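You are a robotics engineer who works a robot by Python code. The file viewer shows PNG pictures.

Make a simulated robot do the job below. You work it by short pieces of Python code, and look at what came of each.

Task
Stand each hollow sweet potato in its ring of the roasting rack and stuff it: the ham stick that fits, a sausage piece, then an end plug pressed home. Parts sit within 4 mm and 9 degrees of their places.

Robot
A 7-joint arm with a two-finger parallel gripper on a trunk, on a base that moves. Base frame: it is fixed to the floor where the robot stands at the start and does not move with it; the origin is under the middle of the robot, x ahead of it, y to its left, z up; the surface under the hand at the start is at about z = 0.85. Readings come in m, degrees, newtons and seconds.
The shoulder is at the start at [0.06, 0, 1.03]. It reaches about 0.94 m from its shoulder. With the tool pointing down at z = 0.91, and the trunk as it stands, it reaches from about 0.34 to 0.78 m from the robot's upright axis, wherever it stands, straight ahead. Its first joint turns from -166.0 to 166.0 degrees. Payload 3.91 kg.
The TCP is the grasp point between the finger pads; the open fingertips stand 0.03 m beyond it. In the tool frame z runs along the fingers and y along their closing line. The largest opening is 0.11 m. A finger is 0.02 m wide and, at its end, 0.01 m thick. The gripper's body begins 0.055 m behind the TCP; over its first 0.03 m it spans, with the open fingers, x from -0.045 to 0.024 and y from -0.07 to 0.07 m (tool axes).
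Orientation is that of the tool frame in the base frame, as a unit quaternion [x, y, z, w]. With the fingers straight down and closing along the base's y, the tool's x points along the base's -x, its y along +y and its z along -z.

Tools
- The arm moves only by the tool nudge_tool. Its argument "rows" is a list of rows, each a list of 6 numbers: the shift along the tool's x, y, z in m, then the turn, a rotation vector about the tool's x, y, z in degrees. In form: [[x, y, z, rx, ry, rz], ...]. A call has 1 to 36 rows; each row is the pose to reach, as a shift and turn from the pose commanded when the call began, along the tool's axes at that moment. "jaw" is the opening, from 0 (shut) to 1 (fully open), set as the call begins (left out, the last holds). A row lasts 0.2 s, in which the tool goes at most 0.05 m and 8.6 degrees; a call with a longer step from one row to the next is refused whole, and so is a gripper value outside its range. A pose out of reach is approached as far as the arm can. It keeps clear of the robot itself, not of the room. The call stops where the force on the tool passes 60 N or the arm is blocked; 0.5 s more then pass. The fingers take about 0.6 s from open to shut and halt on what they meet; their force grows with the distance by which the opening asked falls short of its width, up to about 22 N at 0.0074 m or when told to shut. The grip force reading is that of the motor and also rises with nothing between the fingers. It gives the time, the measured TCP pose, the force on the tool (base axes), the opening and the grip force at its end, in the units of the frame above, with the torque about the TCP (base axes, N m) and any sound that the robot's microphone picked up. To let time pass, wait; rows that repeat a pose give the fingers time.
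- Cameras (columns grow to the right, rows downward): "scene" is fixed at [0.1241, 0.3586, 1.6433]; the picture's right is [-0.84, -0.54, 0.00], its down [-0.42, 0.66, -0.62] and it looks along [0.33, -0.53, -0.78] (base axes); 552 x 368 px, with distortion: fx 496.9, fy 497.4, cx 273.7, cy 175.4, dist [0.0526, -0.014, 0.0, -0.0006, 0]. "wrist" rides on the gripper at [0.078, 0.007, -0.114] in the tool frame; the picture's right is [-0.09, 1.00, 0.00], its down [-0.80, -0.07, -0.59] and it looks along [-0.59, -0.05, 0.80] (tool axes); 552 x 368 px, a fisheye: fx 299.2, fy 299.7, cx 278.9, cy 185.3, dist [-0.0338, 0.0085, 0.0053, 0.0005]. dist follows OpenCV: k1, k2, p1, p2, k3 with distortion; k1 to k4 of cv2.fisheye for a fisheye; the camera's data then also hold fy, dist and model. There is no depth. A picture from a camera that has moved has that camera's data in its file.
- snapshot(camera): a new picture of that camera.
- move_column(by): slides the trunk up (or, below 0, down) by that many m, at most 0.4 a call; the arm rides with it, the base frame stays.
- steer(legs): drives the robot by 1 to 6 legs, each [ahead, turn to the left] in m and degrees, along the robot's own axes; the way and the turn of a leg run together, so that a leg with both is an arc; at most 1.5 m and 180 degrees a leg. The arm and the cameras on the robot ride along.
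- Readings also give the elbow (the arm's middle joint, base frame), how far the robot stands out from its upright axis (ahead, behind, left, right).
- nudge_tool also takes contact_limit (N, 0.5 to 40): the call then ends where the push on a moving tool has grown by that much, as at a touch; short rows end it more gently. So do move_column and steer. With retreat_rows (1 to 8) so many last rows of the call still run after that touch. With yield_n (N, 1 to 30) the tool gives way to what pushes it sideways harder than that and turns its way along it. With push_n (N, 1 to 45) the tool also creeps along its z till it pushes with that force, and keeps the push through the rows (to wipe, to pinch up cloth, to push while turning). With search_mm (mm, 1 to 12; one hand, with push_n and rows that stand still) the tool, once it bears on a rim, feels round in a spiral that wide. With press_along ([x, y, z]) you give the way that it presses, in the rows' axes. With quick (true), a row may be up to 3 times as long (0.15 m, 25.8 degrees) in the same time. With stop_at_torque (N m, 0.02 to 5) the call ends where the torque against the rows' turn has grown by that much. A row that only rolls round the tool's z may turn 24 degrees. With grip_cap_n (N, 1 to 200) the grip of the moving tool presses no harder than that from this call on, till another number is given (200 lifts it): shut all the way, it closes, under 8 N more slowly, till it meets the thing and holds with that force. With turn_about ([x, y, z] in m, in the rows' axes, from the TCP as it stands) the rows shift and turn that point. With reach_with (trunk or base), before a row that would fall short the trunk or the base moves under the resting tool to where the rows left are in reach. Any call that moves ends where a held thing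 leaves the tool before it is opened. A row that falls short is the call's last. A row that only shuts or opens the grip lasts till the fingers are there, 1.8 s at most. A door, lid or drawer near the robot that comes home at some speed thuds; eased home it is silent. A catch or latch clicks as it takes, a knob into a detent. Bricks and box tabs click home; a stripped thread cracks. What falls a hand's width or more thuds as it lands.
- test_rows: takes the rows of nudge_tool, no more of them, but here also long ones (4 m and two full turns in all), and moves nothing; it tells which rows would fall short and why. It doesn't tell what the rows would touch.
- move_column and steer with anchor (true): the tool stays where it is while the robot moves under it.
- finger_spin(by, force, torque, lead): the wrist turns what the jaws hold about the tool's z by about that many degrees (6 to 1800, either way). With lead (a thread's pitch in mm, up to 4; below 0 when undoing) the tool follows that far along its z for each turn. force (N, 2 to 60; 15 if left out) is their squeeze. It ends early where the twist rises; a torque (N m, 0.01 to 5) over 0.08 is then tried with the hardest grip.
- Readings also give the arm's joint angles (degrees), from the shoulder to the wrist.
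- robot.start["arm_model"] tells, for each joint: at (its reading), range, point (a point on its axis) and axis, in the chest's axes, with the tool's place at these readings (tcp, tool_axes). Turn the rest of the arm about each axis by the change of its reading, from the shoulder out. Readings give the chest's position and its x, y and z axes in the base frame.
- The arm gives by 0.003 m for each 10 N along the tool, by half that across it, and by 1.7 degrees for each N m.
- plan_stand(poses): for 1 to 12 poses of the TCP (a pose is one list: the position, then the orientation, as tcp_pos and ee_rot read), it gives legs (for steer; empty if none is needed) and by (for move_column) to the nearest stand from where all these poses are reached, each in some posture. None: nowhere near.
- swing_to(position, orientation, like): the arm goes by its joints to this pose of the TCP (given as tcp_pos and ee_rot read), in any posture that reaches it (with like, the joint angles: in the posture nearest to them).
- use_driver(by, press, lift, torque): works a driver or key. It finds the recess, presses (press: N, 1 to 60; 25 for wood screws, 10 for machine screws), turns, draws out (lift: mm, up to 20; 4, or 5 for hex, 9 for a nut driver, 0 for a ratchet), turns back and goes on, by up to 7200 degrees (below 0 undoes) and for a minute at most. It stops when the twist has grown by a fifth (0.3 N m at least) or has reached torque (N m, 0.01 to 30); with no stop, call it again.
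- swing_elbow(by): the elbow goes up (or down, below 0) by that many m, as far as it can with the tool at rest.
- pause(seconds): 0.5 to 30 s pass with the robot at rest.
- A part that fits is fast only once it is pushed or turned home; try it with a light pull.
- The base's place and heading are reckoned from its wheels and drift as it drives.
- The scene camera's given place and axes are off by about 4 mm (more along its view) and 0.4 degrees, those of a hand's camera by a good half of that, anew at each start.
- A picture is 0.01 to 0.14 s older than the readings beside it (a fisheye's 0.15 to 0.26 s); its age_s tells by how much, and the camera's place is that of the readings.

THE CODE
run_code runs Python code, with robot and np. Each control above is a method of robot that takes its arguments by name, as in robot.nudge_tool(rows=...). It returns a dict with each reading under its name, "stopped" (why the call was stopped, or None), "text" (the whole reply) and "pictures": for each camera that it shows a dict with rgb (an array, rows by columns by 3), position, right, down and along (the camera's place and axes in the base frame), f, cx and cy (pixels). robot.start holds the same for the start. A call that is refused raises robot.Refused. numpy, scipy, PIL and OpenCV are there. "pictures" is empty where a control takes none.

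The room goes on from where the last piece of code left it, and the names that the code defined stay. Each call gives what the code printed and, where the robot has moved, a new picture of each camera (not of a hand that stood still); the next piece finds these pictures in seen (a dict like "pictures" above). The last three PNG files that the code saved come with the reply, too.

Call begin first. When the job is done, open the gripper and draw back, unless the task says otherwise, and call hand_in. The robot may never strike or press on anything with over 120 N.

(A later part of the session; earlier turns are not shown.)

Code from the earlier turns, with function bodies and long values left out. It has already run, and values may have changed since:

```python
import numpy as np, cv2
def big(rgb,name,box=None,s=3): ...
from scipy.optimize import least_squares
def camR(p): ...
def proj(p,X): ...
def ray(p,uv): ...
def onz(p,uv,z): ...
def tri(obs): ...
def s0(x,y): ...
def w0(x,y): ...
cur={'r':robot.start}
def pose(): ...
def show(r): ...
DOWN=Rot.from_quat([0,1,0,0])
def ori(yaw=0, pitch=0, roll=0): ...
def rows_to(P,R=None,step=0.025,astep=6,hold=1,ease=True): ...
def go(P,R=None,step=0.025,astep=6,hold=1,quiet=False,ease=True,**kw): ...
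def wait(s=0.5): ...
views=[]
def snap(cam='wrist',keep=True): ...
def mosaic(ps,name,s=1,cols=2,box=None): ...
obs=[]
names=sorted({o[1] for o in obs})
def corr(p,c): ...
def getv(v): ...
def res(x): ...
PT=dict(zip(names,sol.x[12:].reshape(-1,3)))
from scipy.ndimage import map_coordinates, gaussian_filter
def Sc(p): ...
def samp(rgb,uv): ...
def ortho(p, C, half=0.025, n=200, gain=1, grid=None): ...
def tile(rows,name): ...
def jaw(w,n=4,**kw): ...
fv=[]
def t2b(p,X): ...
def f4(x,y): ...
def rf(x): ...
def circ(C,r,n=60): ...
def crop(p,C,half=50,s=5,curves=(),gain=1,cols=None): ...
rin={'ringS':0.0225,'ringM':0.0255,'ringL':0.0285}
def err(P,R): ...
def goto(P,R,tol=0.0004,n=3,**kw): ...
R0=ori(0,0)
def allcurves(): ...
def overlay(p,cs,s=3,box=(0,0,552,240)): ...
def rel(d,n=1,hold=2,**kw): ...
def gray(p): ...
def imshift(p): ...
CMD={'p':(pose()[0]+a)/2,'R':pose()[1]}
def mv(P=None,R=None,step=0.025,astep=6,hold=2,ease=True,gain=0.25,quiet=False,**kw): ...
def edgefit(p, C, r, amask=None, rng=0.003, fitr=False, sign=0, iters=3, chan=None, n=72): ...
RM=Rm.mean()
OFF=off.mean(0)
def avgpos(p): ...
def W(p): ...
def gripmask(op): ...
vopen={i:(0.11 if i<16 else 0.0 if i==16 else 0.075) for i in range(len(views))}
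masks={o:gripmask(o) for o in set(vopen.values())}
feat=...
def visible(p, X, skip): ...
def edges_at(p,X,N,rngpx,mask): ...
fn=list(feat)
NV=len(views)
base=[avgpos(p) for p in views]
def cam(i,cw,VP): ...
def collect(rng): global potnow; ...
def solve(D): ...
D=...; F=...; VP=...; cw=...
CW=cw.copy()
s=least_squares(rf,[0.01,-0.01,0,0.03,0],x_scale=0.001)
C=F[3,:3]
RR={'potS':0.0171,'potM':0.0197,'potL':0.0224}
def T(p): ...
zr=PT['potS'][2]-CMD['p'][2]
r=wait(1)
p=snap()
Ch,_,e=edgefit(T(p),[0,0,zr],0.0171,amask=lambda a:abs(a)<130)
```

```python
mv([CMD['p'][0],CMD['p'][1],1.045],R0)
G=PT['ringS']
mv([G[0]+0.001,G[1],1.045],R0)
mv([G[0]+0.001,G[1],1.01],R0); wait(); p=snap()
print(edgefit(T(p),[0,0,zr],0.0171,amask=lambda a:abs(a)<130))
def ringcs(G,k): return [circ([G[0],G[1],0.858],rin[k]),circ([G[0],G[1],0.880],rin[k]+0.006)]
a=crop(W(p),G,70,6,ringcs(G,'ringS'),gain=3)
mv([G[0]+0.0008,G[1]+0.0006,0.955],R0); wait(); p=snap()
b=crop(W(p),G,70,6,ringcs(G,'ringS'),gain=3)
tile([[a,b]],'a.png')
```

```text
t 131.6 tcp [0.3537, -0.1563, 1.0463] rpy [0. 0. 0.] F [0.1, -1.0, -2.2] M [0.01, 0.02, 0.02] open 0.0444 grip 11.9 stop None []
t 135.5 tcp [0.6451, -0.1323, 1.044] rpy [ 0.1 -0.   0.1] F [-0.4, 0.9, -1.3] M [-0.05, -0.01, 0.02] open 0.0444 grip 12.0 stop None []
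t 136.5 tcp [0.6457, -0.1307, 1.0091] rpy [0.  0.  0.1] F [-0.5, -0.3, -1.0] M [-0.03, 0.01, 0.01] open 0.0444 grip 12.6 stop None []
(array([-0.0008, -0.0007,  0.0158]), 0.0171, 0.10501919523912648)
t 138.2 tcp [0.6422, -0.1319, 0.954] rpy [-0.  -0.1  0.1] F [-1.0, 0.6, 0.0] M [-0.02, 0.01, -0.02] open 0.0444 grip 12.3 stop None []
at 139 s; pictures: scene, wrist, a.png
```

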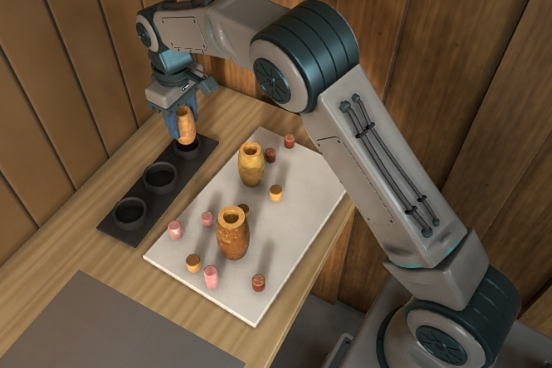

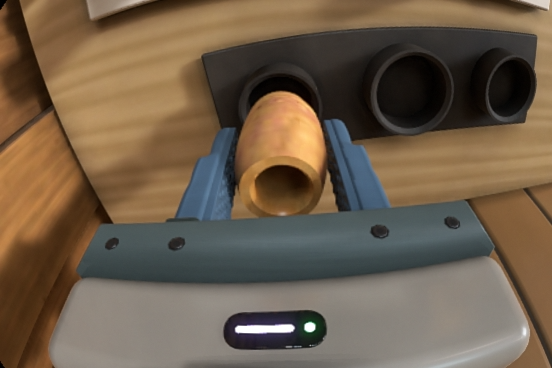

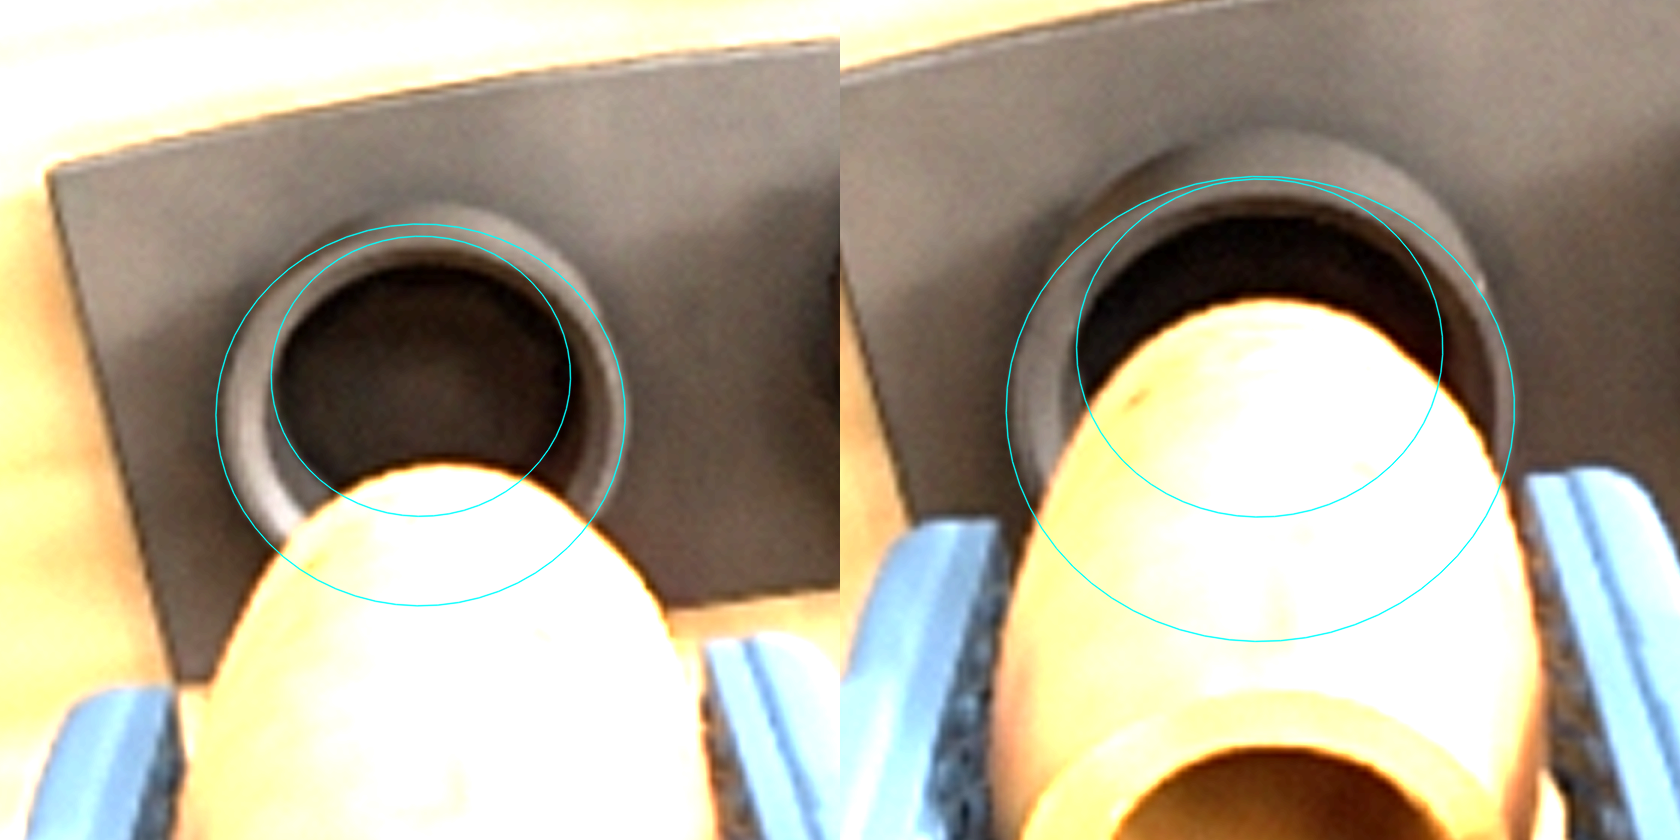

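```python
tx,ty=0.6441,-0.1322
mv([tx,ty,0.930],R0,step=0.006,ease=False,contact_limit=4)
if not cur['r']['stopped']: mv([tx,ty,0.911],R0,step=0.002,ease=False,contact_limit=3.5)
r=wait(1); show(r); p=snap()
print(edgefit(T(p),[0,0,zr],0.0171,amask=lambda a:abs(a)<130))
tile([[crop(W(p),G,90,5,ringcs(G,'ringS'),gain=2)]],'a.png')
```

```text
t 140.3 tcp [0.6433, -0.1336, 0.9303] rpy [ 0.1 -0.   0.1] F [0.4, 0.4, -0.3] M [0.03, 0.03, -0.02] open 0.0444 grip 12.3 stop None []
t 142.5 tcp [0.6439, -0.1339, 0.9176] rpy [-0.  -0.1  0.1] F [-0.3, -1.2, 0.9] M [0.0, -0.06, 0.02] open 0.0444 grip 11.7 stop stopped in row 8: the force on the tool changed by as much as was asked; the commanded pose now lies on the row's line, as far along as the tool got []
t 143.5 tcp [0.6439, -0.1339, 0.9176] rpy [-0.  -0.1  0.1] F [0.1, -0.4, 0.2] M [0.03, 0.04, 0.01] open 0.0444 grip 12.1 stop None []
(array([-0.0008, -0.0007,  0.0158]), 0.0171, 0.12218377900524732)
at 144 s; pictures: scene, wrist, a.png
```

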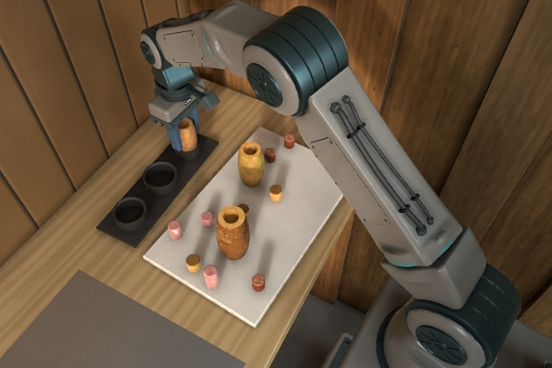

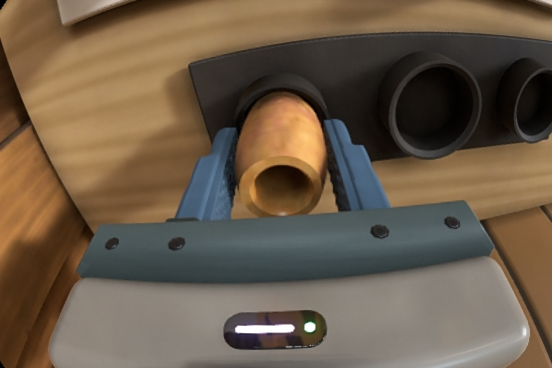

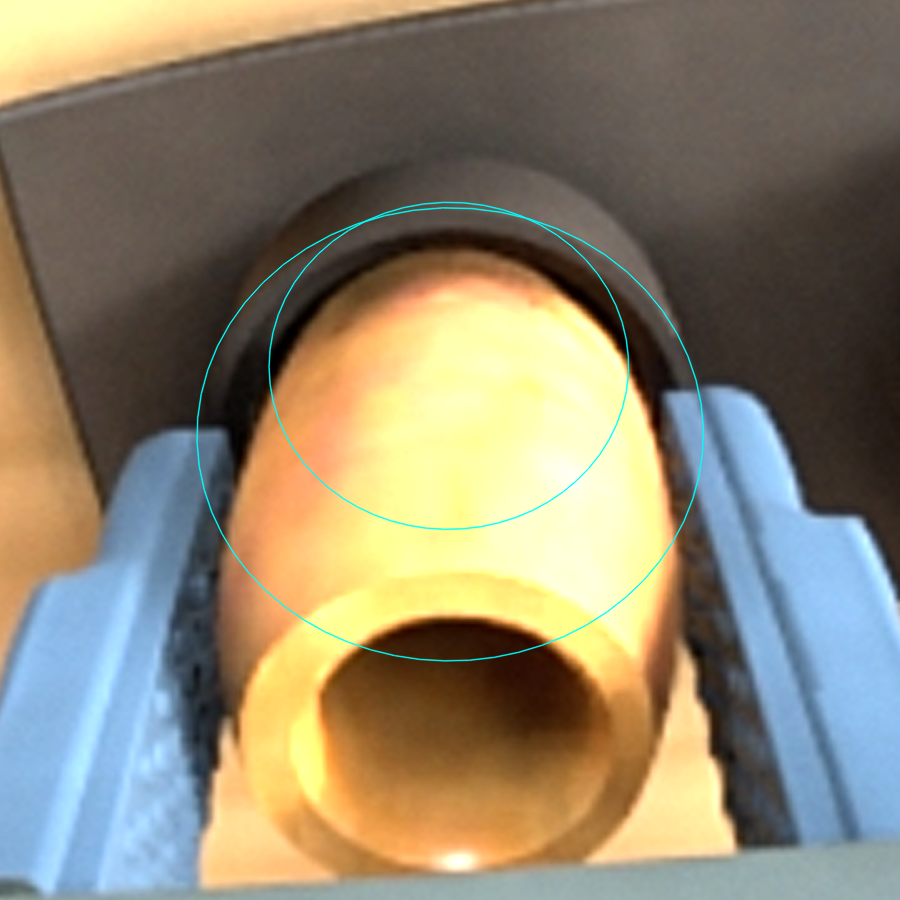

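```python
jaw(0.07,n=5)
mv([CMD['p'][0],CMD['p'][1],1.0],R0,step=0.012); wait(); p=snap()
Cs,_,e=edgefit(W(p),[0.6433,-0.1335,0.9335],0.0171); print('S in ring',Cs,e)
a=crop(W(p),Cs,70,5,[circ(Cs,0.0171)]+ringcs(G,'ringS'))
PT['potS']=Cs
C=PT['potM']
mv([CMD['p'][0],CMD['p'][1],1.02],R0,jaw=0.076/0.11)
mv([C[0]-0.0005,C[1]+0.0005,1.02],R0); 
mv([C[0]-0.0005,C[1]+0.0005,0.99],R0); wait(); p=snap()
Cf,_,e=edgefit(W(p),C,RR['potM']); print(Cf,e)
tile([[a,crop(W(p),Cf,70,5,[circ(Cf,RR['potM'])])]],'a.png')
```

```text
t 144.9 tcp [0.6438, -0.1334, 0.9174] rpy [-0.1  0.5  0.1] F [-0.3, -0.4, 0.7] M [0.02, 0.0, 0.01] open 0.0698 grip 0.0 stop None []
t 147.4 tcp [0.6447, -0.133, 1.0011] rpy [-0.2  0.5  0.1] F [-0.2, 0.7, -0.9] M [0.04, 0.02, 0.01] open 0.0698 grip 0.0 stop None []
S in ring [ 0.6443 -0.1336  0.9335] 0.1428665594140651
t 148.7 tcp [0.6441, -0.1343, 1.0205] rpy [0.  0.  0.1] F [-0.6, -0.2, 0.6] M [0.05, 0.0, 0.03] open 0.0757 grip 0.1 stop None []
t 151.3 tcp [0.485, -0.1358, 1.0209] rpy [0.  0.  0.1] F [0.3, -0.2, -0.8] M [0.01, 0.02, -0.01] open 0.0757 grip 0.0 stop None []
t 152.1 tcp [0.4842, -0.1344, 0.9899] rpy [ 0.1  0.1 -0.5] F [0.0, 0.3, 0.1] M [-0.03, -0.01, 0.04] open 0.0757 grip 0.0 stop None []
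[ 0.4842 -0.1357  0.9515] 0.21456049449430162
at 153 s; pictures: scene, wrist, a.png
```

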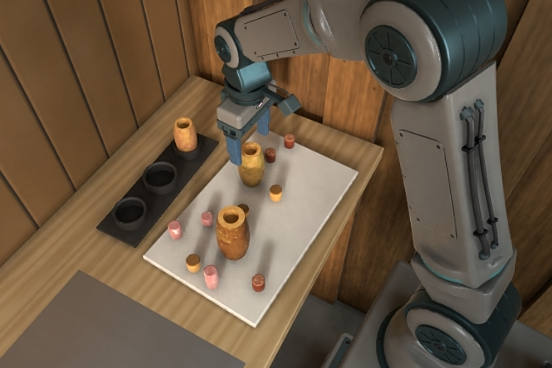

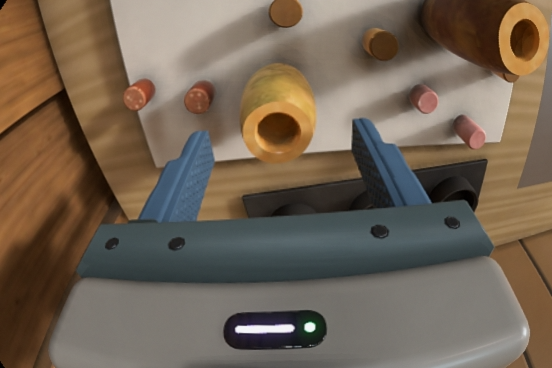

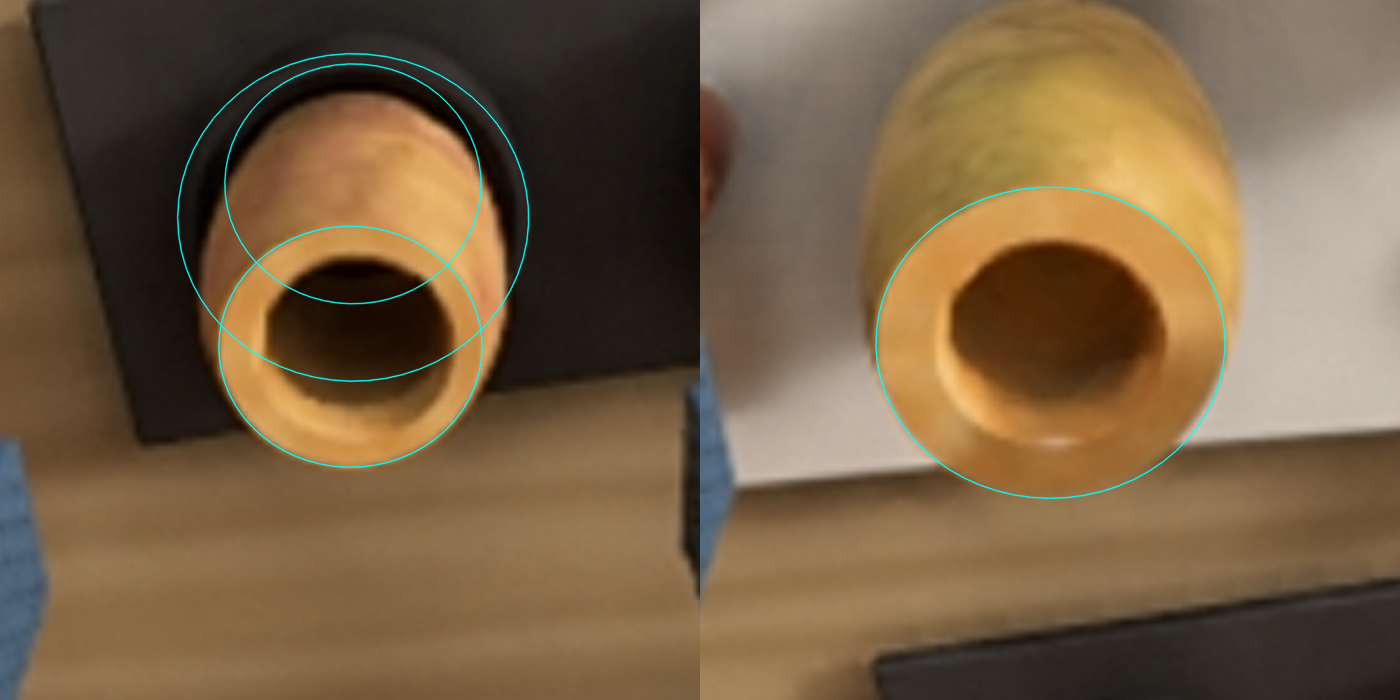

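```python
near=lambda a:abs(a)<110
def pick_potato(k,zg,xy,R):
    C=PT[k]
    r=mv([xy[0],xy[1],zg],R,step=0.008,contact_limit=6)
    if r['stopped']: return None
    wait(); p=snap(); zr=C[2]-CMD['p'][2]
    Ch,_,e=edgefit(T(p),[0,0,zr],RR[k],amask=near); print('before',Ch,e)
    if e>0.35 or np.hypot(*Ch[:2])>0.003: print('not centred'); return None
    jaw(0.0,n=8,grip_cap_n=16)
    mv(CMD['p']+[0,0,0.02],step=0.005); show(wait(1)); p=snap()
    Ch,_,e=edgefit(T(p),[0,0,zr],RR[k],amask=near); print('lifted',Ch,e)
    tile([[crop(T(p),[0,0,-0.01],110,4,[circ(Ch,RR[k]),circ(Ch-[0,0,C[2]-0.8615],RR[k]*0.97)])]],'a.png')
    return Ch
Ch=pick_potato('potM',0.927,[0.4846,-0.1356],R0)
```

```text
t 155.8 tcp [0.4842, -0.1353, 0.928] rpy [ 0.1  0.1 -0.5] F [-0.7, 0.7, 0.3] M [-0.02, -0.02, -0.01] open 0.0757 grip 0.0 stop None []
before [-0.0003 -0.0012  0.0243] 0.1575084692825613
t 159.1 tcp [0.4845, -0.1352, 0.9282] rpy [0.1 0.1 0.2] F [-0.2, 0.4, 1.1] M [0.01, 0.02, 0.02] open 0.051 grip 13.3 stop None []
t 160.8 tcp [0.4852, -0.1349, 0.9472] rpy [0.1 0.1 0.2] F [-0.8, 0.1, -2.0] M [0.01, 0.03, 0.02] open 0.051 grip 12.7 stop None []
t 161.8 tcp [0.4852, -0.1349, 0.9469] rpy [0.1 0.1 0.2] F [-0.2, 0.1, -1.2] M [0.03, -0.02, -0.03] open 0.051 grip 12.7 stop None []
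lifted [-0.0006 -0.0003  0.0243] 0.15211559962161764
at 162 s; pictures: scene, wrist, a.png
```

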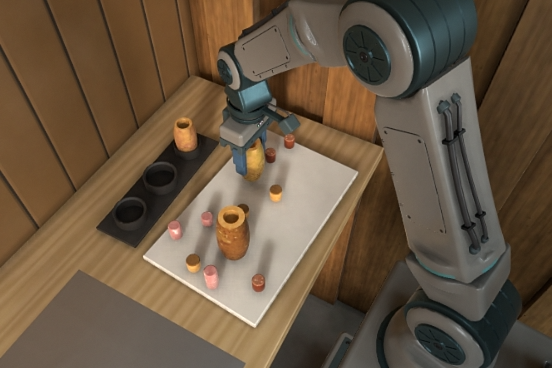

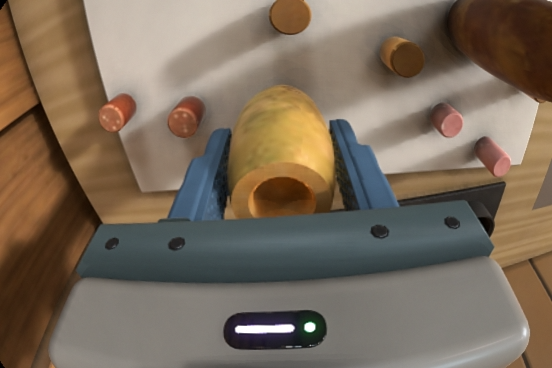

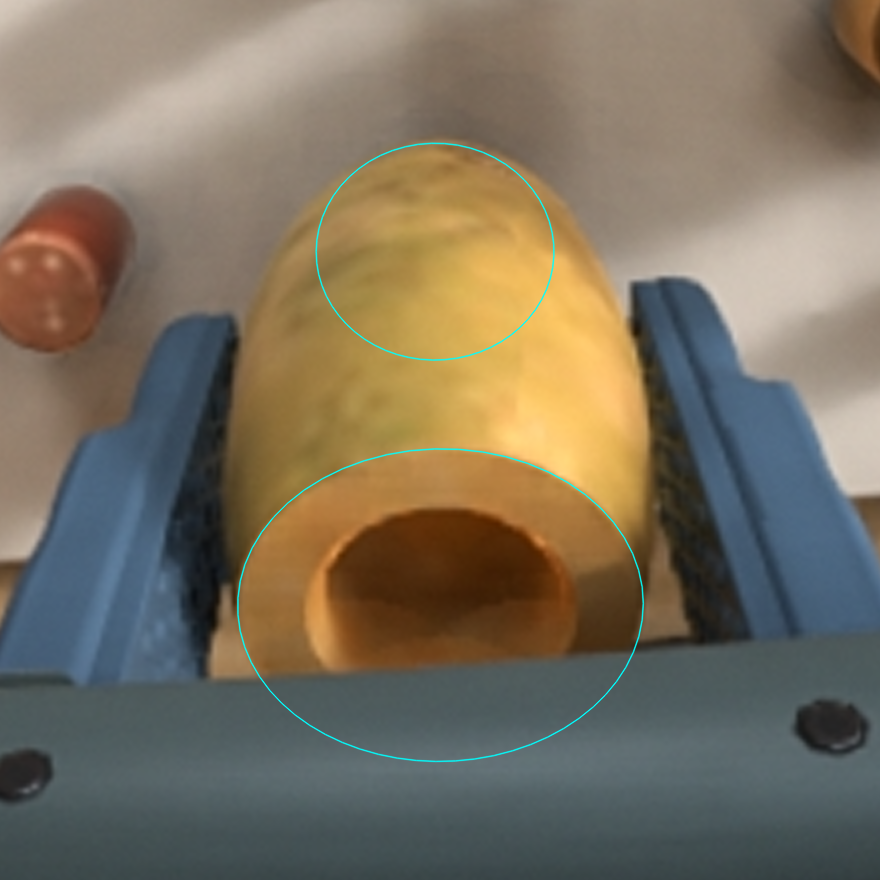

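```python
def carry_potato(k,g,Ch,H):
    G=PT[g]; drop=H-Ch[2]
    mv([CMD['p'][0],CMD['p'][1],1.05],R0)
    mv([G[0]-Ch[0],G[1]-Ch[1],1.05],R0)
    mv([G[0]-Ch[0],G[1]-Ch[1],0.95+drop],R0); wait(); p=snap()
    a=crop(W(p),G,70,6,ringcs(G,g),gain=3)
    mv([G[0]-Ch[0],G[1]-Ch[1],0.895+drop],R0); wait(); p=snap()
    print(edgefit(T(p),Ch,RR[k],amask=near))
    b=crop(W(p),G,70,6,ringcs(G,g),gain=3)
    tile([[a,b]],'a.png')
carry_potato('potM','ringM',Ch,0.090)
```

```text
t 163.7 tcp [0.4861, -0.1344, 1.049] rpy [0.1 0.1 0.2] F [-0.6, 0.3, -1.2] M [0.02, -0.01, 0.0] open 0.051 grip 13.7 stop None []
t 166.9 tcp [0.6282, 0.0569, 1.0505] rpy [0.1 0.1 0.2] F [0.5, 0.1, -1.0] M [-0.01, 0.02, 0.0] open 0.051 grip 13.1 stop None []
t 167.8 tcp [0.6276, 0.0552, 1.0167] rpy [-0.1  0.1 -0.2] F [-0.7, -0.1, -2.0] M [0.0, -0.01, 0.03] open 0.051 grip 13.7 stop None []
t 169.5 tcp [0.6285, 0.0568, 0.9603] rpy [-0.1  0.2 -0.2] F [0.7, -0.4, -0.3] M [0.02, -0.03, 0.05] open 0.051 grip 13.2 stop None []
(array([-0.0006, -0.0003,  0.0243]), 0.0197, 0.1904661477321203)
at 170 s; pictures: scene, wrist, a.png
```

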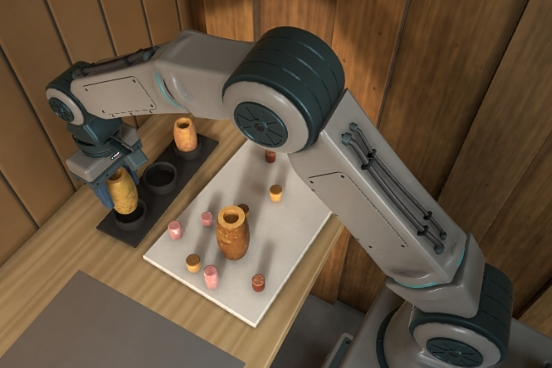

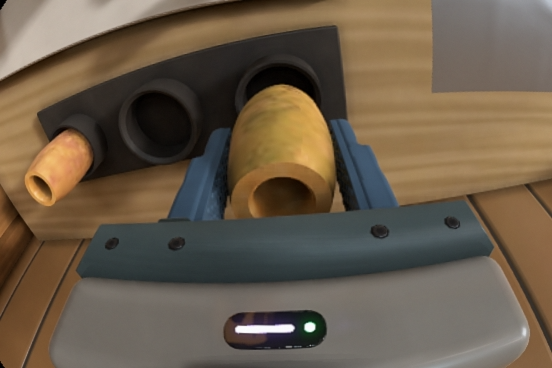

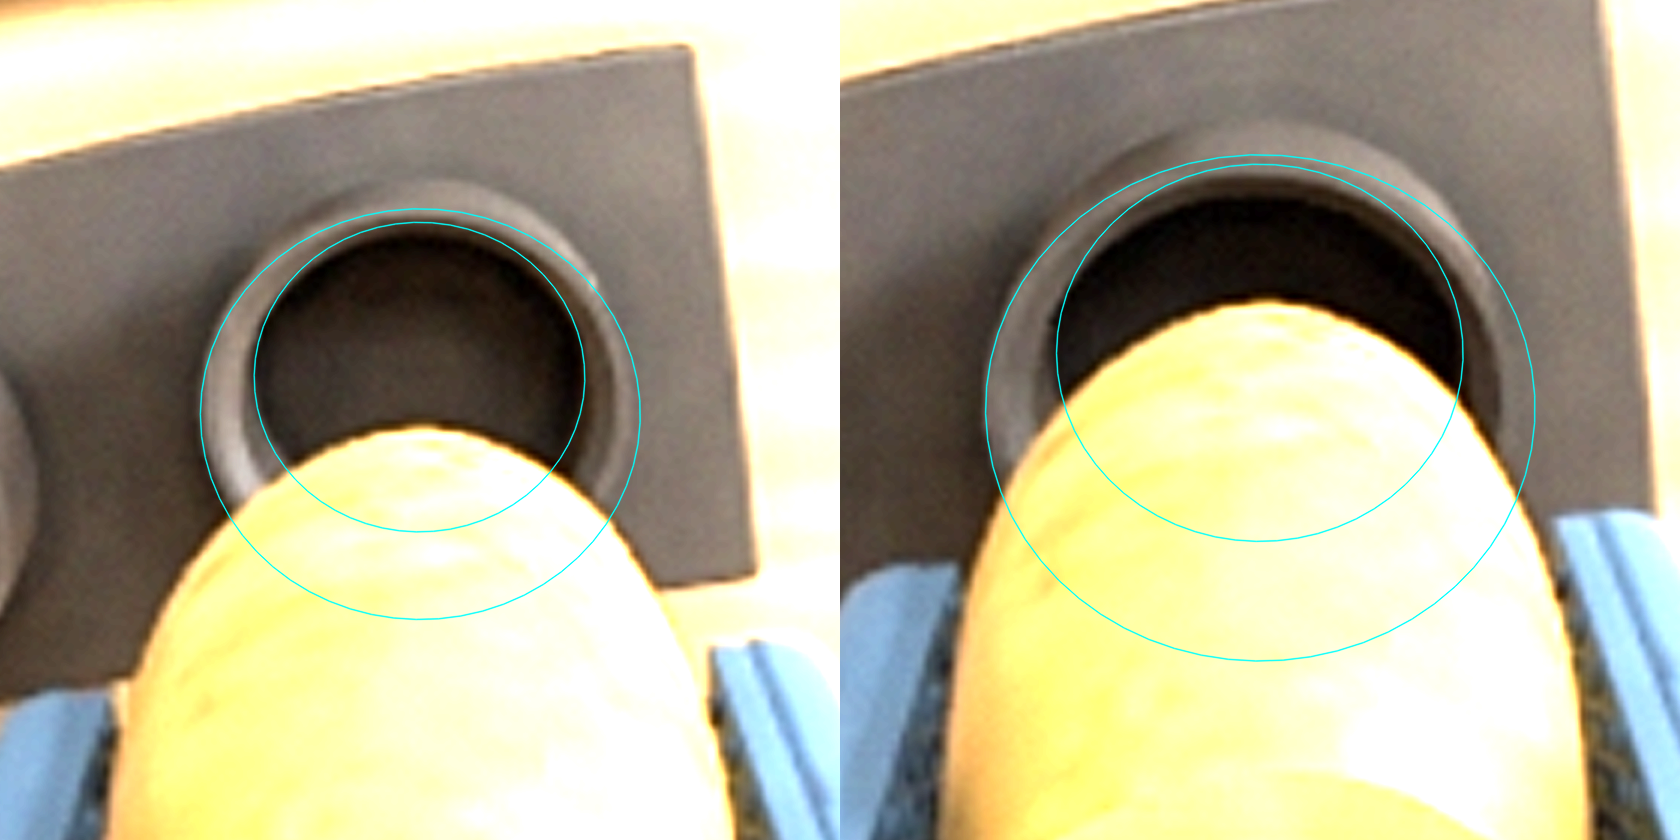

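```python
def place_potato(k,g,Ch,H,op):
    G=PT[g]; drop=H-Ch[2]; tx,ty=G[0]-Ch[0],G[1]-Ch[1]
    mv([tx,ty,0.870+drop],R0,step=0.006,ease=False,contact_limit=4)
    if not cur['r']['stopped']: mv([tx,ty,0.851+drop],R0,step=0.002,ease=False,contact_limit=3.5)
    r=wait(1); show(r); zb=r['tcp_pos'][2]-drop; print('bottom',zb)
    if abs(zb-0.8578)>0.002: print('not seated'); return False
    jaw(op,n=5)
    mv([CMD['p'][0],CMD['p'][1],0.8578+H+0.062],R0,step=0.012); wait(); p=snap()
    Cs,_,e=edgefit(W(p),[G[0],G[1],0.8578+H],RR[k]); print(k,'in ring',Cs,e); PT[k]=Cs
    tile([[crop(W(p),Cs,80,5,[circ(Cs,RR[k])]+ringcs(G,g))]],'b.png'); return True
if place_potato('potM','ringM',Ch,0.090,0.076):
    C=PT['potL']
    mv([CMD['p'][0],CMD['p'][1],1.04],R0,jaw=0.08/0.11)
    mv([C[0],C[1]+0.0005,1.04],R0); 
    mv([C[0],C[1]+0.0005,1.008],R0); wait(); p=snap()
    Cf,_,e=edgefit(W(p),C,RR['potL']); print(Cf,e)
    tile([[overlay(W(p),allcurves()+[circ(Cf,RR['potL'])])]],'a.png')
```

```text
t 171.6 tcp [0.6284, 0.0579, 0.9345] rpy [-0.1  0.2 -0.2] F [0.2, -0.5, -1.7] M [0.02, -0.02, -0.02] open 0.051 grip 13.5 stop None []
t 173.9 tcp [0.6274, 0.0577, 0.9239] rpy [-0.1  0.1 -0.2] F [-0.2, 0.8, -0.4] M [0.08, 0.01, -0.02] open 0.051 grip 13.2 stop stopped in row 9: the force on the tool changed by as much as was asked; the commanded pose now lies on the row's line, as far along as the tool got []
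t 174.9 tcp [0.6275, 0.0575, 0.9239] rpy [-0.   0.2 -0.1] F [-2.4, 1.3, 0.7] M [0.09, 0.06, 0.02] open 0.051 grip 12.9 stop None []
bottom 0.8581587146727618
t 176.3 tcp [0.627, 0.0575, 0.9223] rpy [-0.   0.2 -0.2] F [0.1, -0.6, -0.1] M [0.01, -0.02, -0.02] open 0.0757 grip 0.0 stop None []
t 179.0 tcp [0.6266, 0.0558, 1.0084] rpy [-0.   0.2 -0.1] F [-0.8, -0.4, 0.5] M [-0.01, -0.01, 0.01] open 0.0757 grip 0.1 stop None []
potM in ring [0.6274 0.0562 0.9478] 0.22685361340712154
t 180.5 tcp [0.6287, 0.0563, 1.0412] rpy [ 0.3 -0.2 -0. ] F [0.1, 0.2, 0.3] M [0.01, 0.0, 0.05] open 0.0797 grip 0.1 stop None []
t 183.3 tcp [0.4225, 0.0113, 1.0383] rpy [ 0.   0.  -0.1] F [-0.2, 0.6, -0.1] M [0.0, -0.01, 0.01] open 0.0797 grip 0.0 stop None []
t 184.2 tcp [0.4197, 0.0127, 1.0067] rpy [ 0.   0.  -0.1] F [0.1, -0.6, 0.3] M [0.0, 0.03, -0.01] open 0.0797 grip 0.1 stop None []
[0.4221 0.0107 0.9658] 0.19216739078138706
at 185 s; pictures: scene, wrist, b.png, a.png
```

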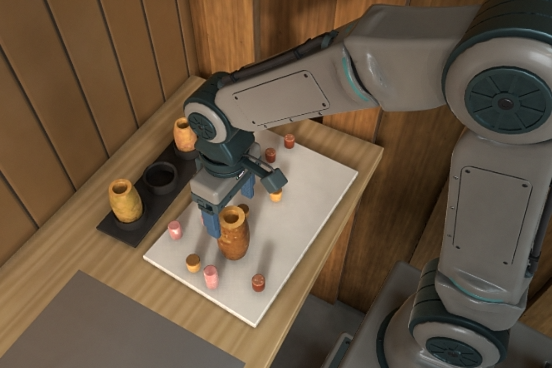

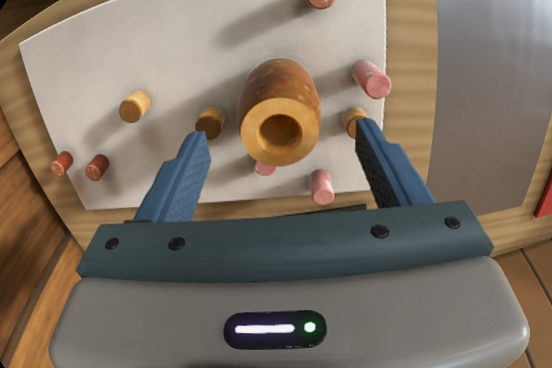

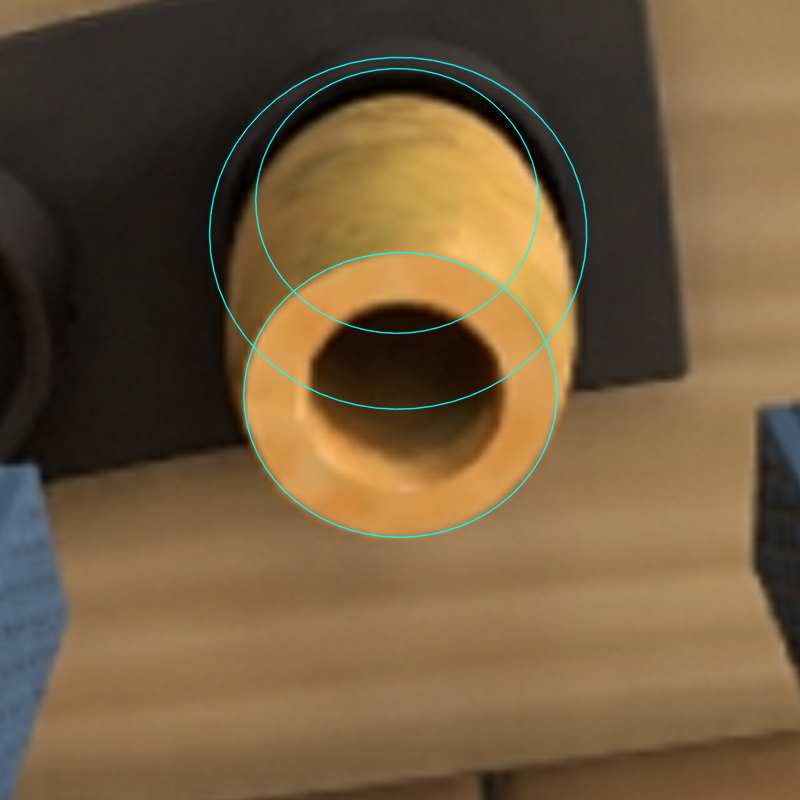

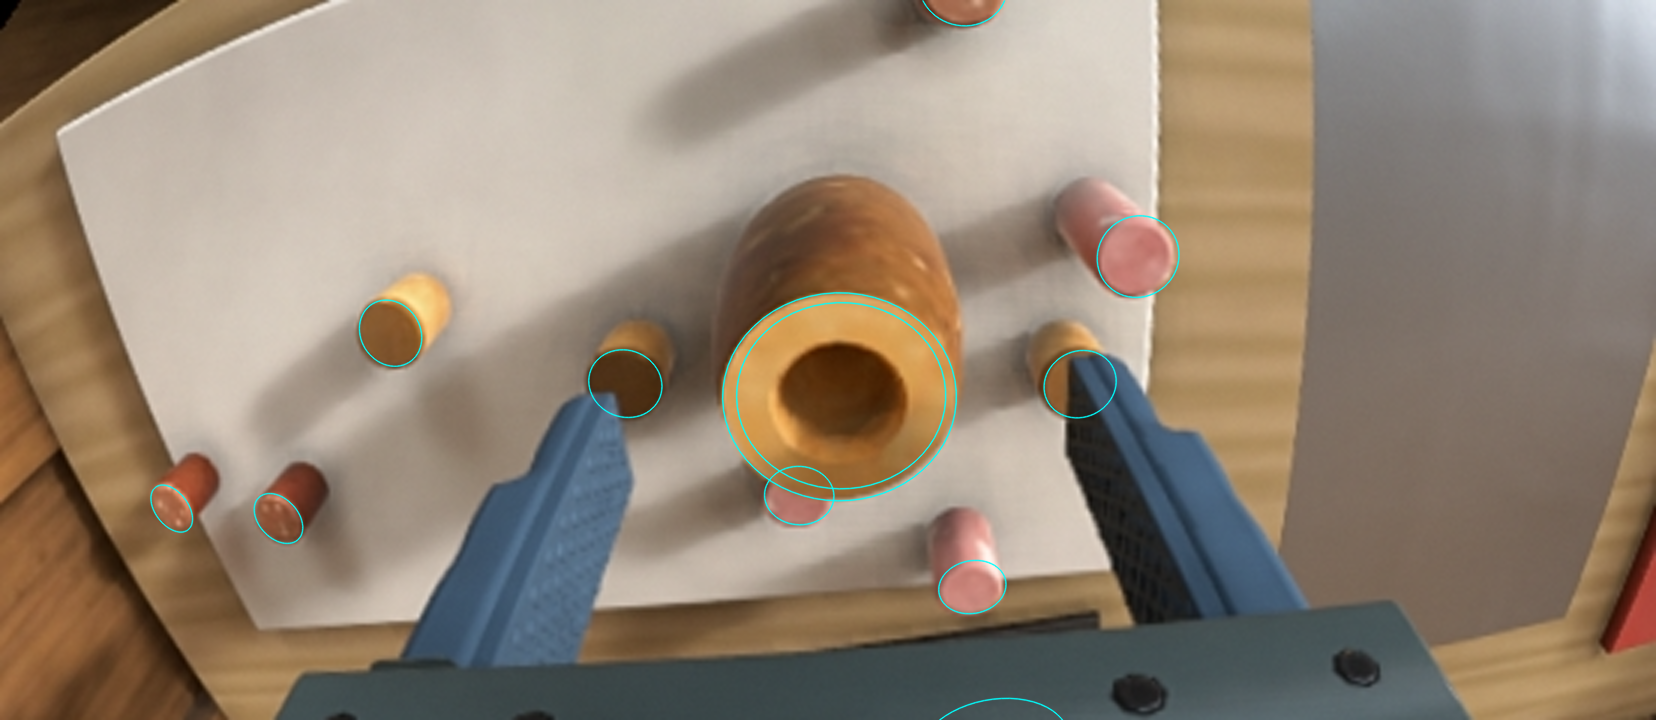

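```python
Ch=pick_potato('potL',0.936,[0.4219,0.0114],R0)
import shutil; shutil.copy('a.png','c.png')
if Ch is not None and cur['r']['opening']>0.05: carry_potato('potL','ringL',Ch,0.1043)
```

```text
t 188.3 tcp [0.4237, 0.0105, 0.9359] rpy [ 0.   0.  -0.1] F [-0.1, -0.5, -0.7] M [-0.03, 0.02, 0.01] open 0.0797 grip 0.0 stop None []
before [-0.0015 -0.0003  0.0298] 0.0858565264336868
t 191.4 tcp [0.4239, 0.0105, 0.9359] rpy [ 0.1 -0.   0.3] F [0.4, -0.5, 0.0] M [0.0, 0.02, -0.04] open 0.0562 grip 13.3 stop None []
t 193.1 tcp [0.4228, 0.0098, 0.957] rpy [ 0.1 -0.   0.3] F [-0.2, 0.3, -2.0] M [0.0, 0.01, -0.03] open 0.0562 grip 13.0 stop None []
t 194.1 tcp [0.4227, 0.0098, 0.9568] rpy [ 0.1 -0.   0.3] F [-0.2, -0.9, -1.0] M [-0.02, -0.01, -0.02] open 0.0562 grip 13.3 stop None []
lifted [-0.0015  0.      0.0298] 0.09772074795778939
t 195.8 tcp [0.4231, 0.0117, 1.0504] rpy [-0.1 -0.1  0. ] F [-0.9, 0.8, -1.6] M [-0.03, 0.0, -0.02] open 0.0562 grip 13.7 stop None []
t 198.8 tcp [0.6358, -0.0374, 1.0509] rpy [-0.1 -0.1  0. ] F [-0.1, -0.8, -2.0] M [-0.02, 0.0, -0.02] open 0.0562 grip 13.3 stop None []
t 199.7 tcp [0.6367, -0.0361, 1.0233] rpy [-0.1 -0.1  0. ] F [1.2, 0.1, -1.6] M [0.03, 0.02, -0.02] open 0.0562 grip 13.2 stop None []
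t 201.4 tcp [0.6361, -0.0372, 0.9683] rpy [-0.1 -0.1  0. ] F [0.2, 1.1, -2.1] M [0.01, -0.02, -0.01] open 0.0562 grip 13.5 stop None []
(array([-0.0015,  0.    ,  0.0298]), 0.0224, 0.09995968635790678)
at 202 s; pictures: scene, wrist, c.png, a.png
```

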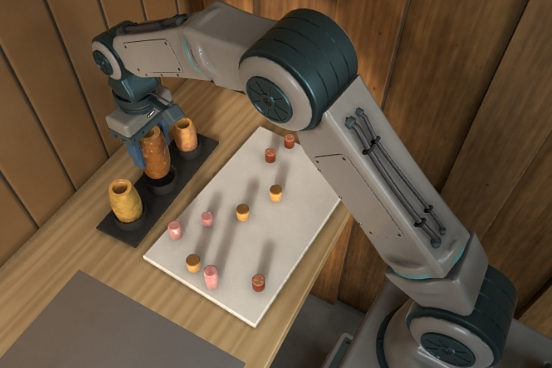

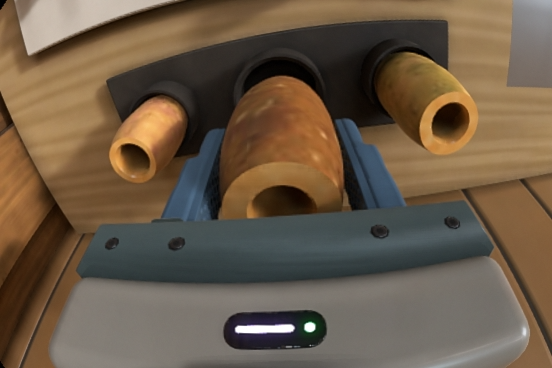

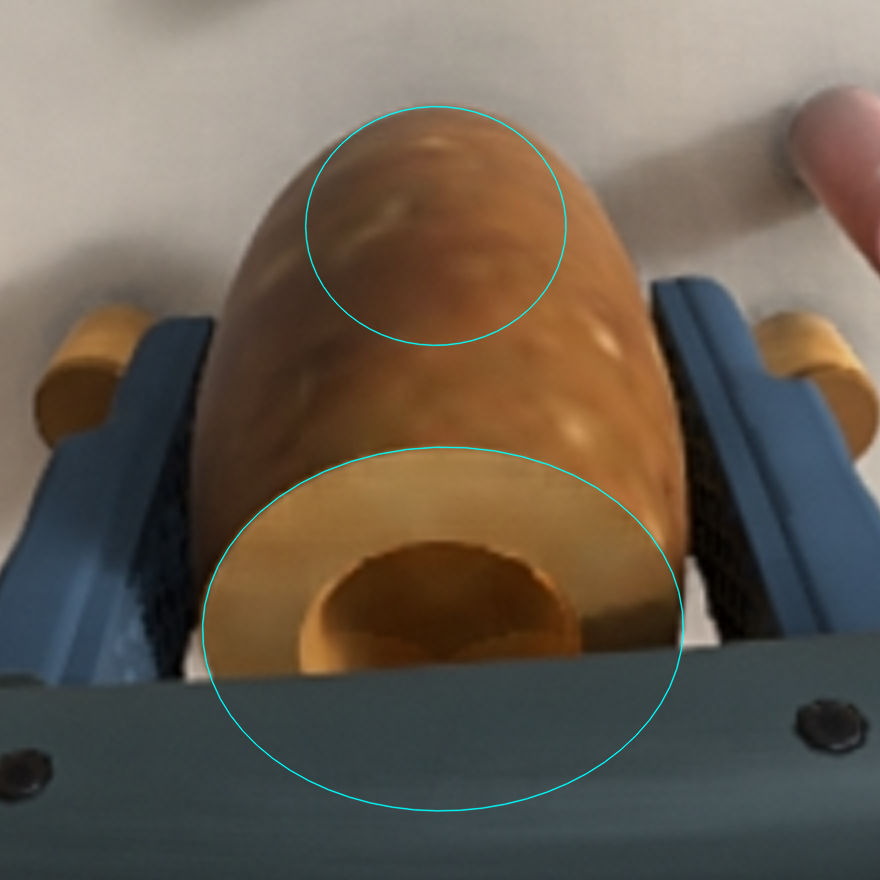

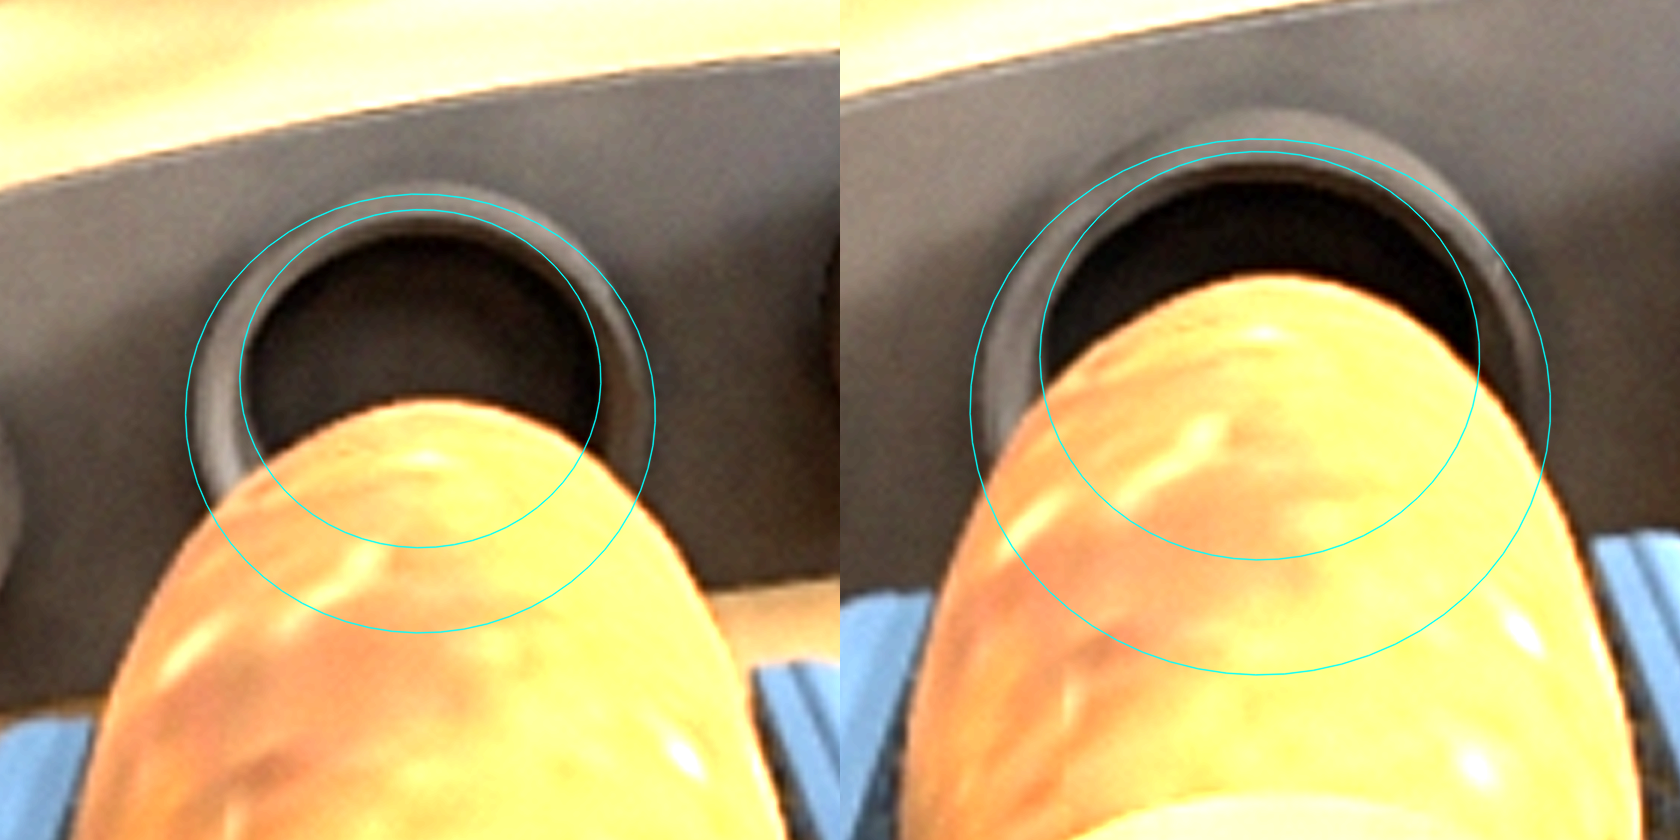

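```python
bv={}
if place_potato('potL','ringL',Ch,0.1043,0.072):
    mv([CMD['p'][0],CMD['p'][1],1.04],R0,jaw=1.0)
    Rb=ori(0,20)
    for k in['potL','potS','potM']:
        bv[k]=[]
        for dx in(0.0,-0.014):
            camP=np.array([PT[k][0]+dx,PT[k][1],1.15]); P=camP-Rb.apply(OFF)
            mv(P,Rb); wait(); bv[k].append(snap())
    tile([[crop(W(bv[k][j]),PT[k],45,6,[circ(PT[k],RR[k])],gain=1.8) for k in['potS','potM','potL']] for j in(0,1)],'a.png')
```

```text
t 203.5 tcp [0.6364, -0.0393, 0.9451] rpy [-0.1 -0.1  0. ] F [0.9, 0.6, -2.3] M [0.01, -0.02, 0.04] open 0.0562 grip 13.8 stop None []
t 205.8 tcp [0.6361, -0.0382, 0.9327] rpy [-0.1 -0.1  0. ] F [-1.5, 0.6, -1.9] M [0.02, 0.01, 0.0] open 0.0562 grip 13.4 stop stopped in row 9: the force on the tool changed by as much as was asked; the commanded pose now lies on the row's line, as far along as the tool got []
t 206.8 tcp [0.6363, -0.0384, 0.9329] rpy [ 0.1  0.1 -0.1] F [-1.8, 1.5, -1.5] M [0.1, 0.11, 0.06] open 0.0562 grip 13.0 stop None []
bottom 0.8584053230772788
t 208.2 tcp [0.637, -0.0395, 0.9332] rpy [ 0.1  0.1 -0.1] F [-0.4, 0.8, 0.6] M [-0.02, 0.0, 0.01] open 0.072 grip 0.0 stop None []
t 210.9 tcp [0.6376, -0.0386, 1.0226] rpy [ 0.1  0.1 -0.1] F [0.6, -0.5, 0.5] M [0.01, 0.01, -0.01] open 0.072 grip 0.1 stop None []
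potL in ring [ 0.6346 -0.0376  0.9621] 0.2375340001182671
t 212.1 tcp [0.6375, -0.0402, 1.0393] rpy [ 0.1  0.1 -0.1] F [0.7, 0.3, -0.3] M [-0.04, 0.01, 0.01] open 0.1102 grip 0.0 stop None []
t 214.0 tcp [0.6679, -0.0445, 1.0166] rpy [-0.3 19.3 -0.2] F [0.4, 0.0, -0.1] M [0.0, 0.0, 0.0] open 0.1102 grip 0.1 stop stopped in row 8: the arm was blocked (hand on something outside); the commanded pose is now the measured one []
t 215.4 tcp [0.6552, -0.0431, 1.0169] rpy [-0.4 19.8 -0.1] F [-0.3, 0.3, 0.4] M [0.03, 0.02, 0.02] open 0.1102 grip 0.1 stop None []
t 217.5 tcp [0.6705, -0.1154, 1.016] rpy [-0.5 19.7 -0.3] F [-0.2, -0.2, -0.1] M [0.0, -0.01, -0.03] open 0.1102 grip 0.0 stop stopped in row 6: the arm was blocked; the commanded pose is now the measured one []
t 218.8 tcp [0.664, -0.1414, 1.016] rpy [-0.5 19.7 -0.2] F [0.0, 0.0, 0.5] M [-0.04, -0.06, 0.03] open 0.1102 grip 0.1 stop None []
t 222.2 tcp [0.6598, 0.0499, 1.0164] rpy [-0.4 19.7 -0.4] F [-0.5, 1.1, -0.5] M [0.0, -0.04, -0.01] open 0.1102 grip 0.0 stop None []
t 223.7 tcp [0.6466, 0.0506, 1.0154] rpy [-0.  20.  -0.1] F [-0.2, -0.2, -0.4] M [0.01, 0.03, 0.01] open 0.1102 grip 0.1 stop None []
at 224 s; pictures: scene, wrist, b.png, a.png
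```

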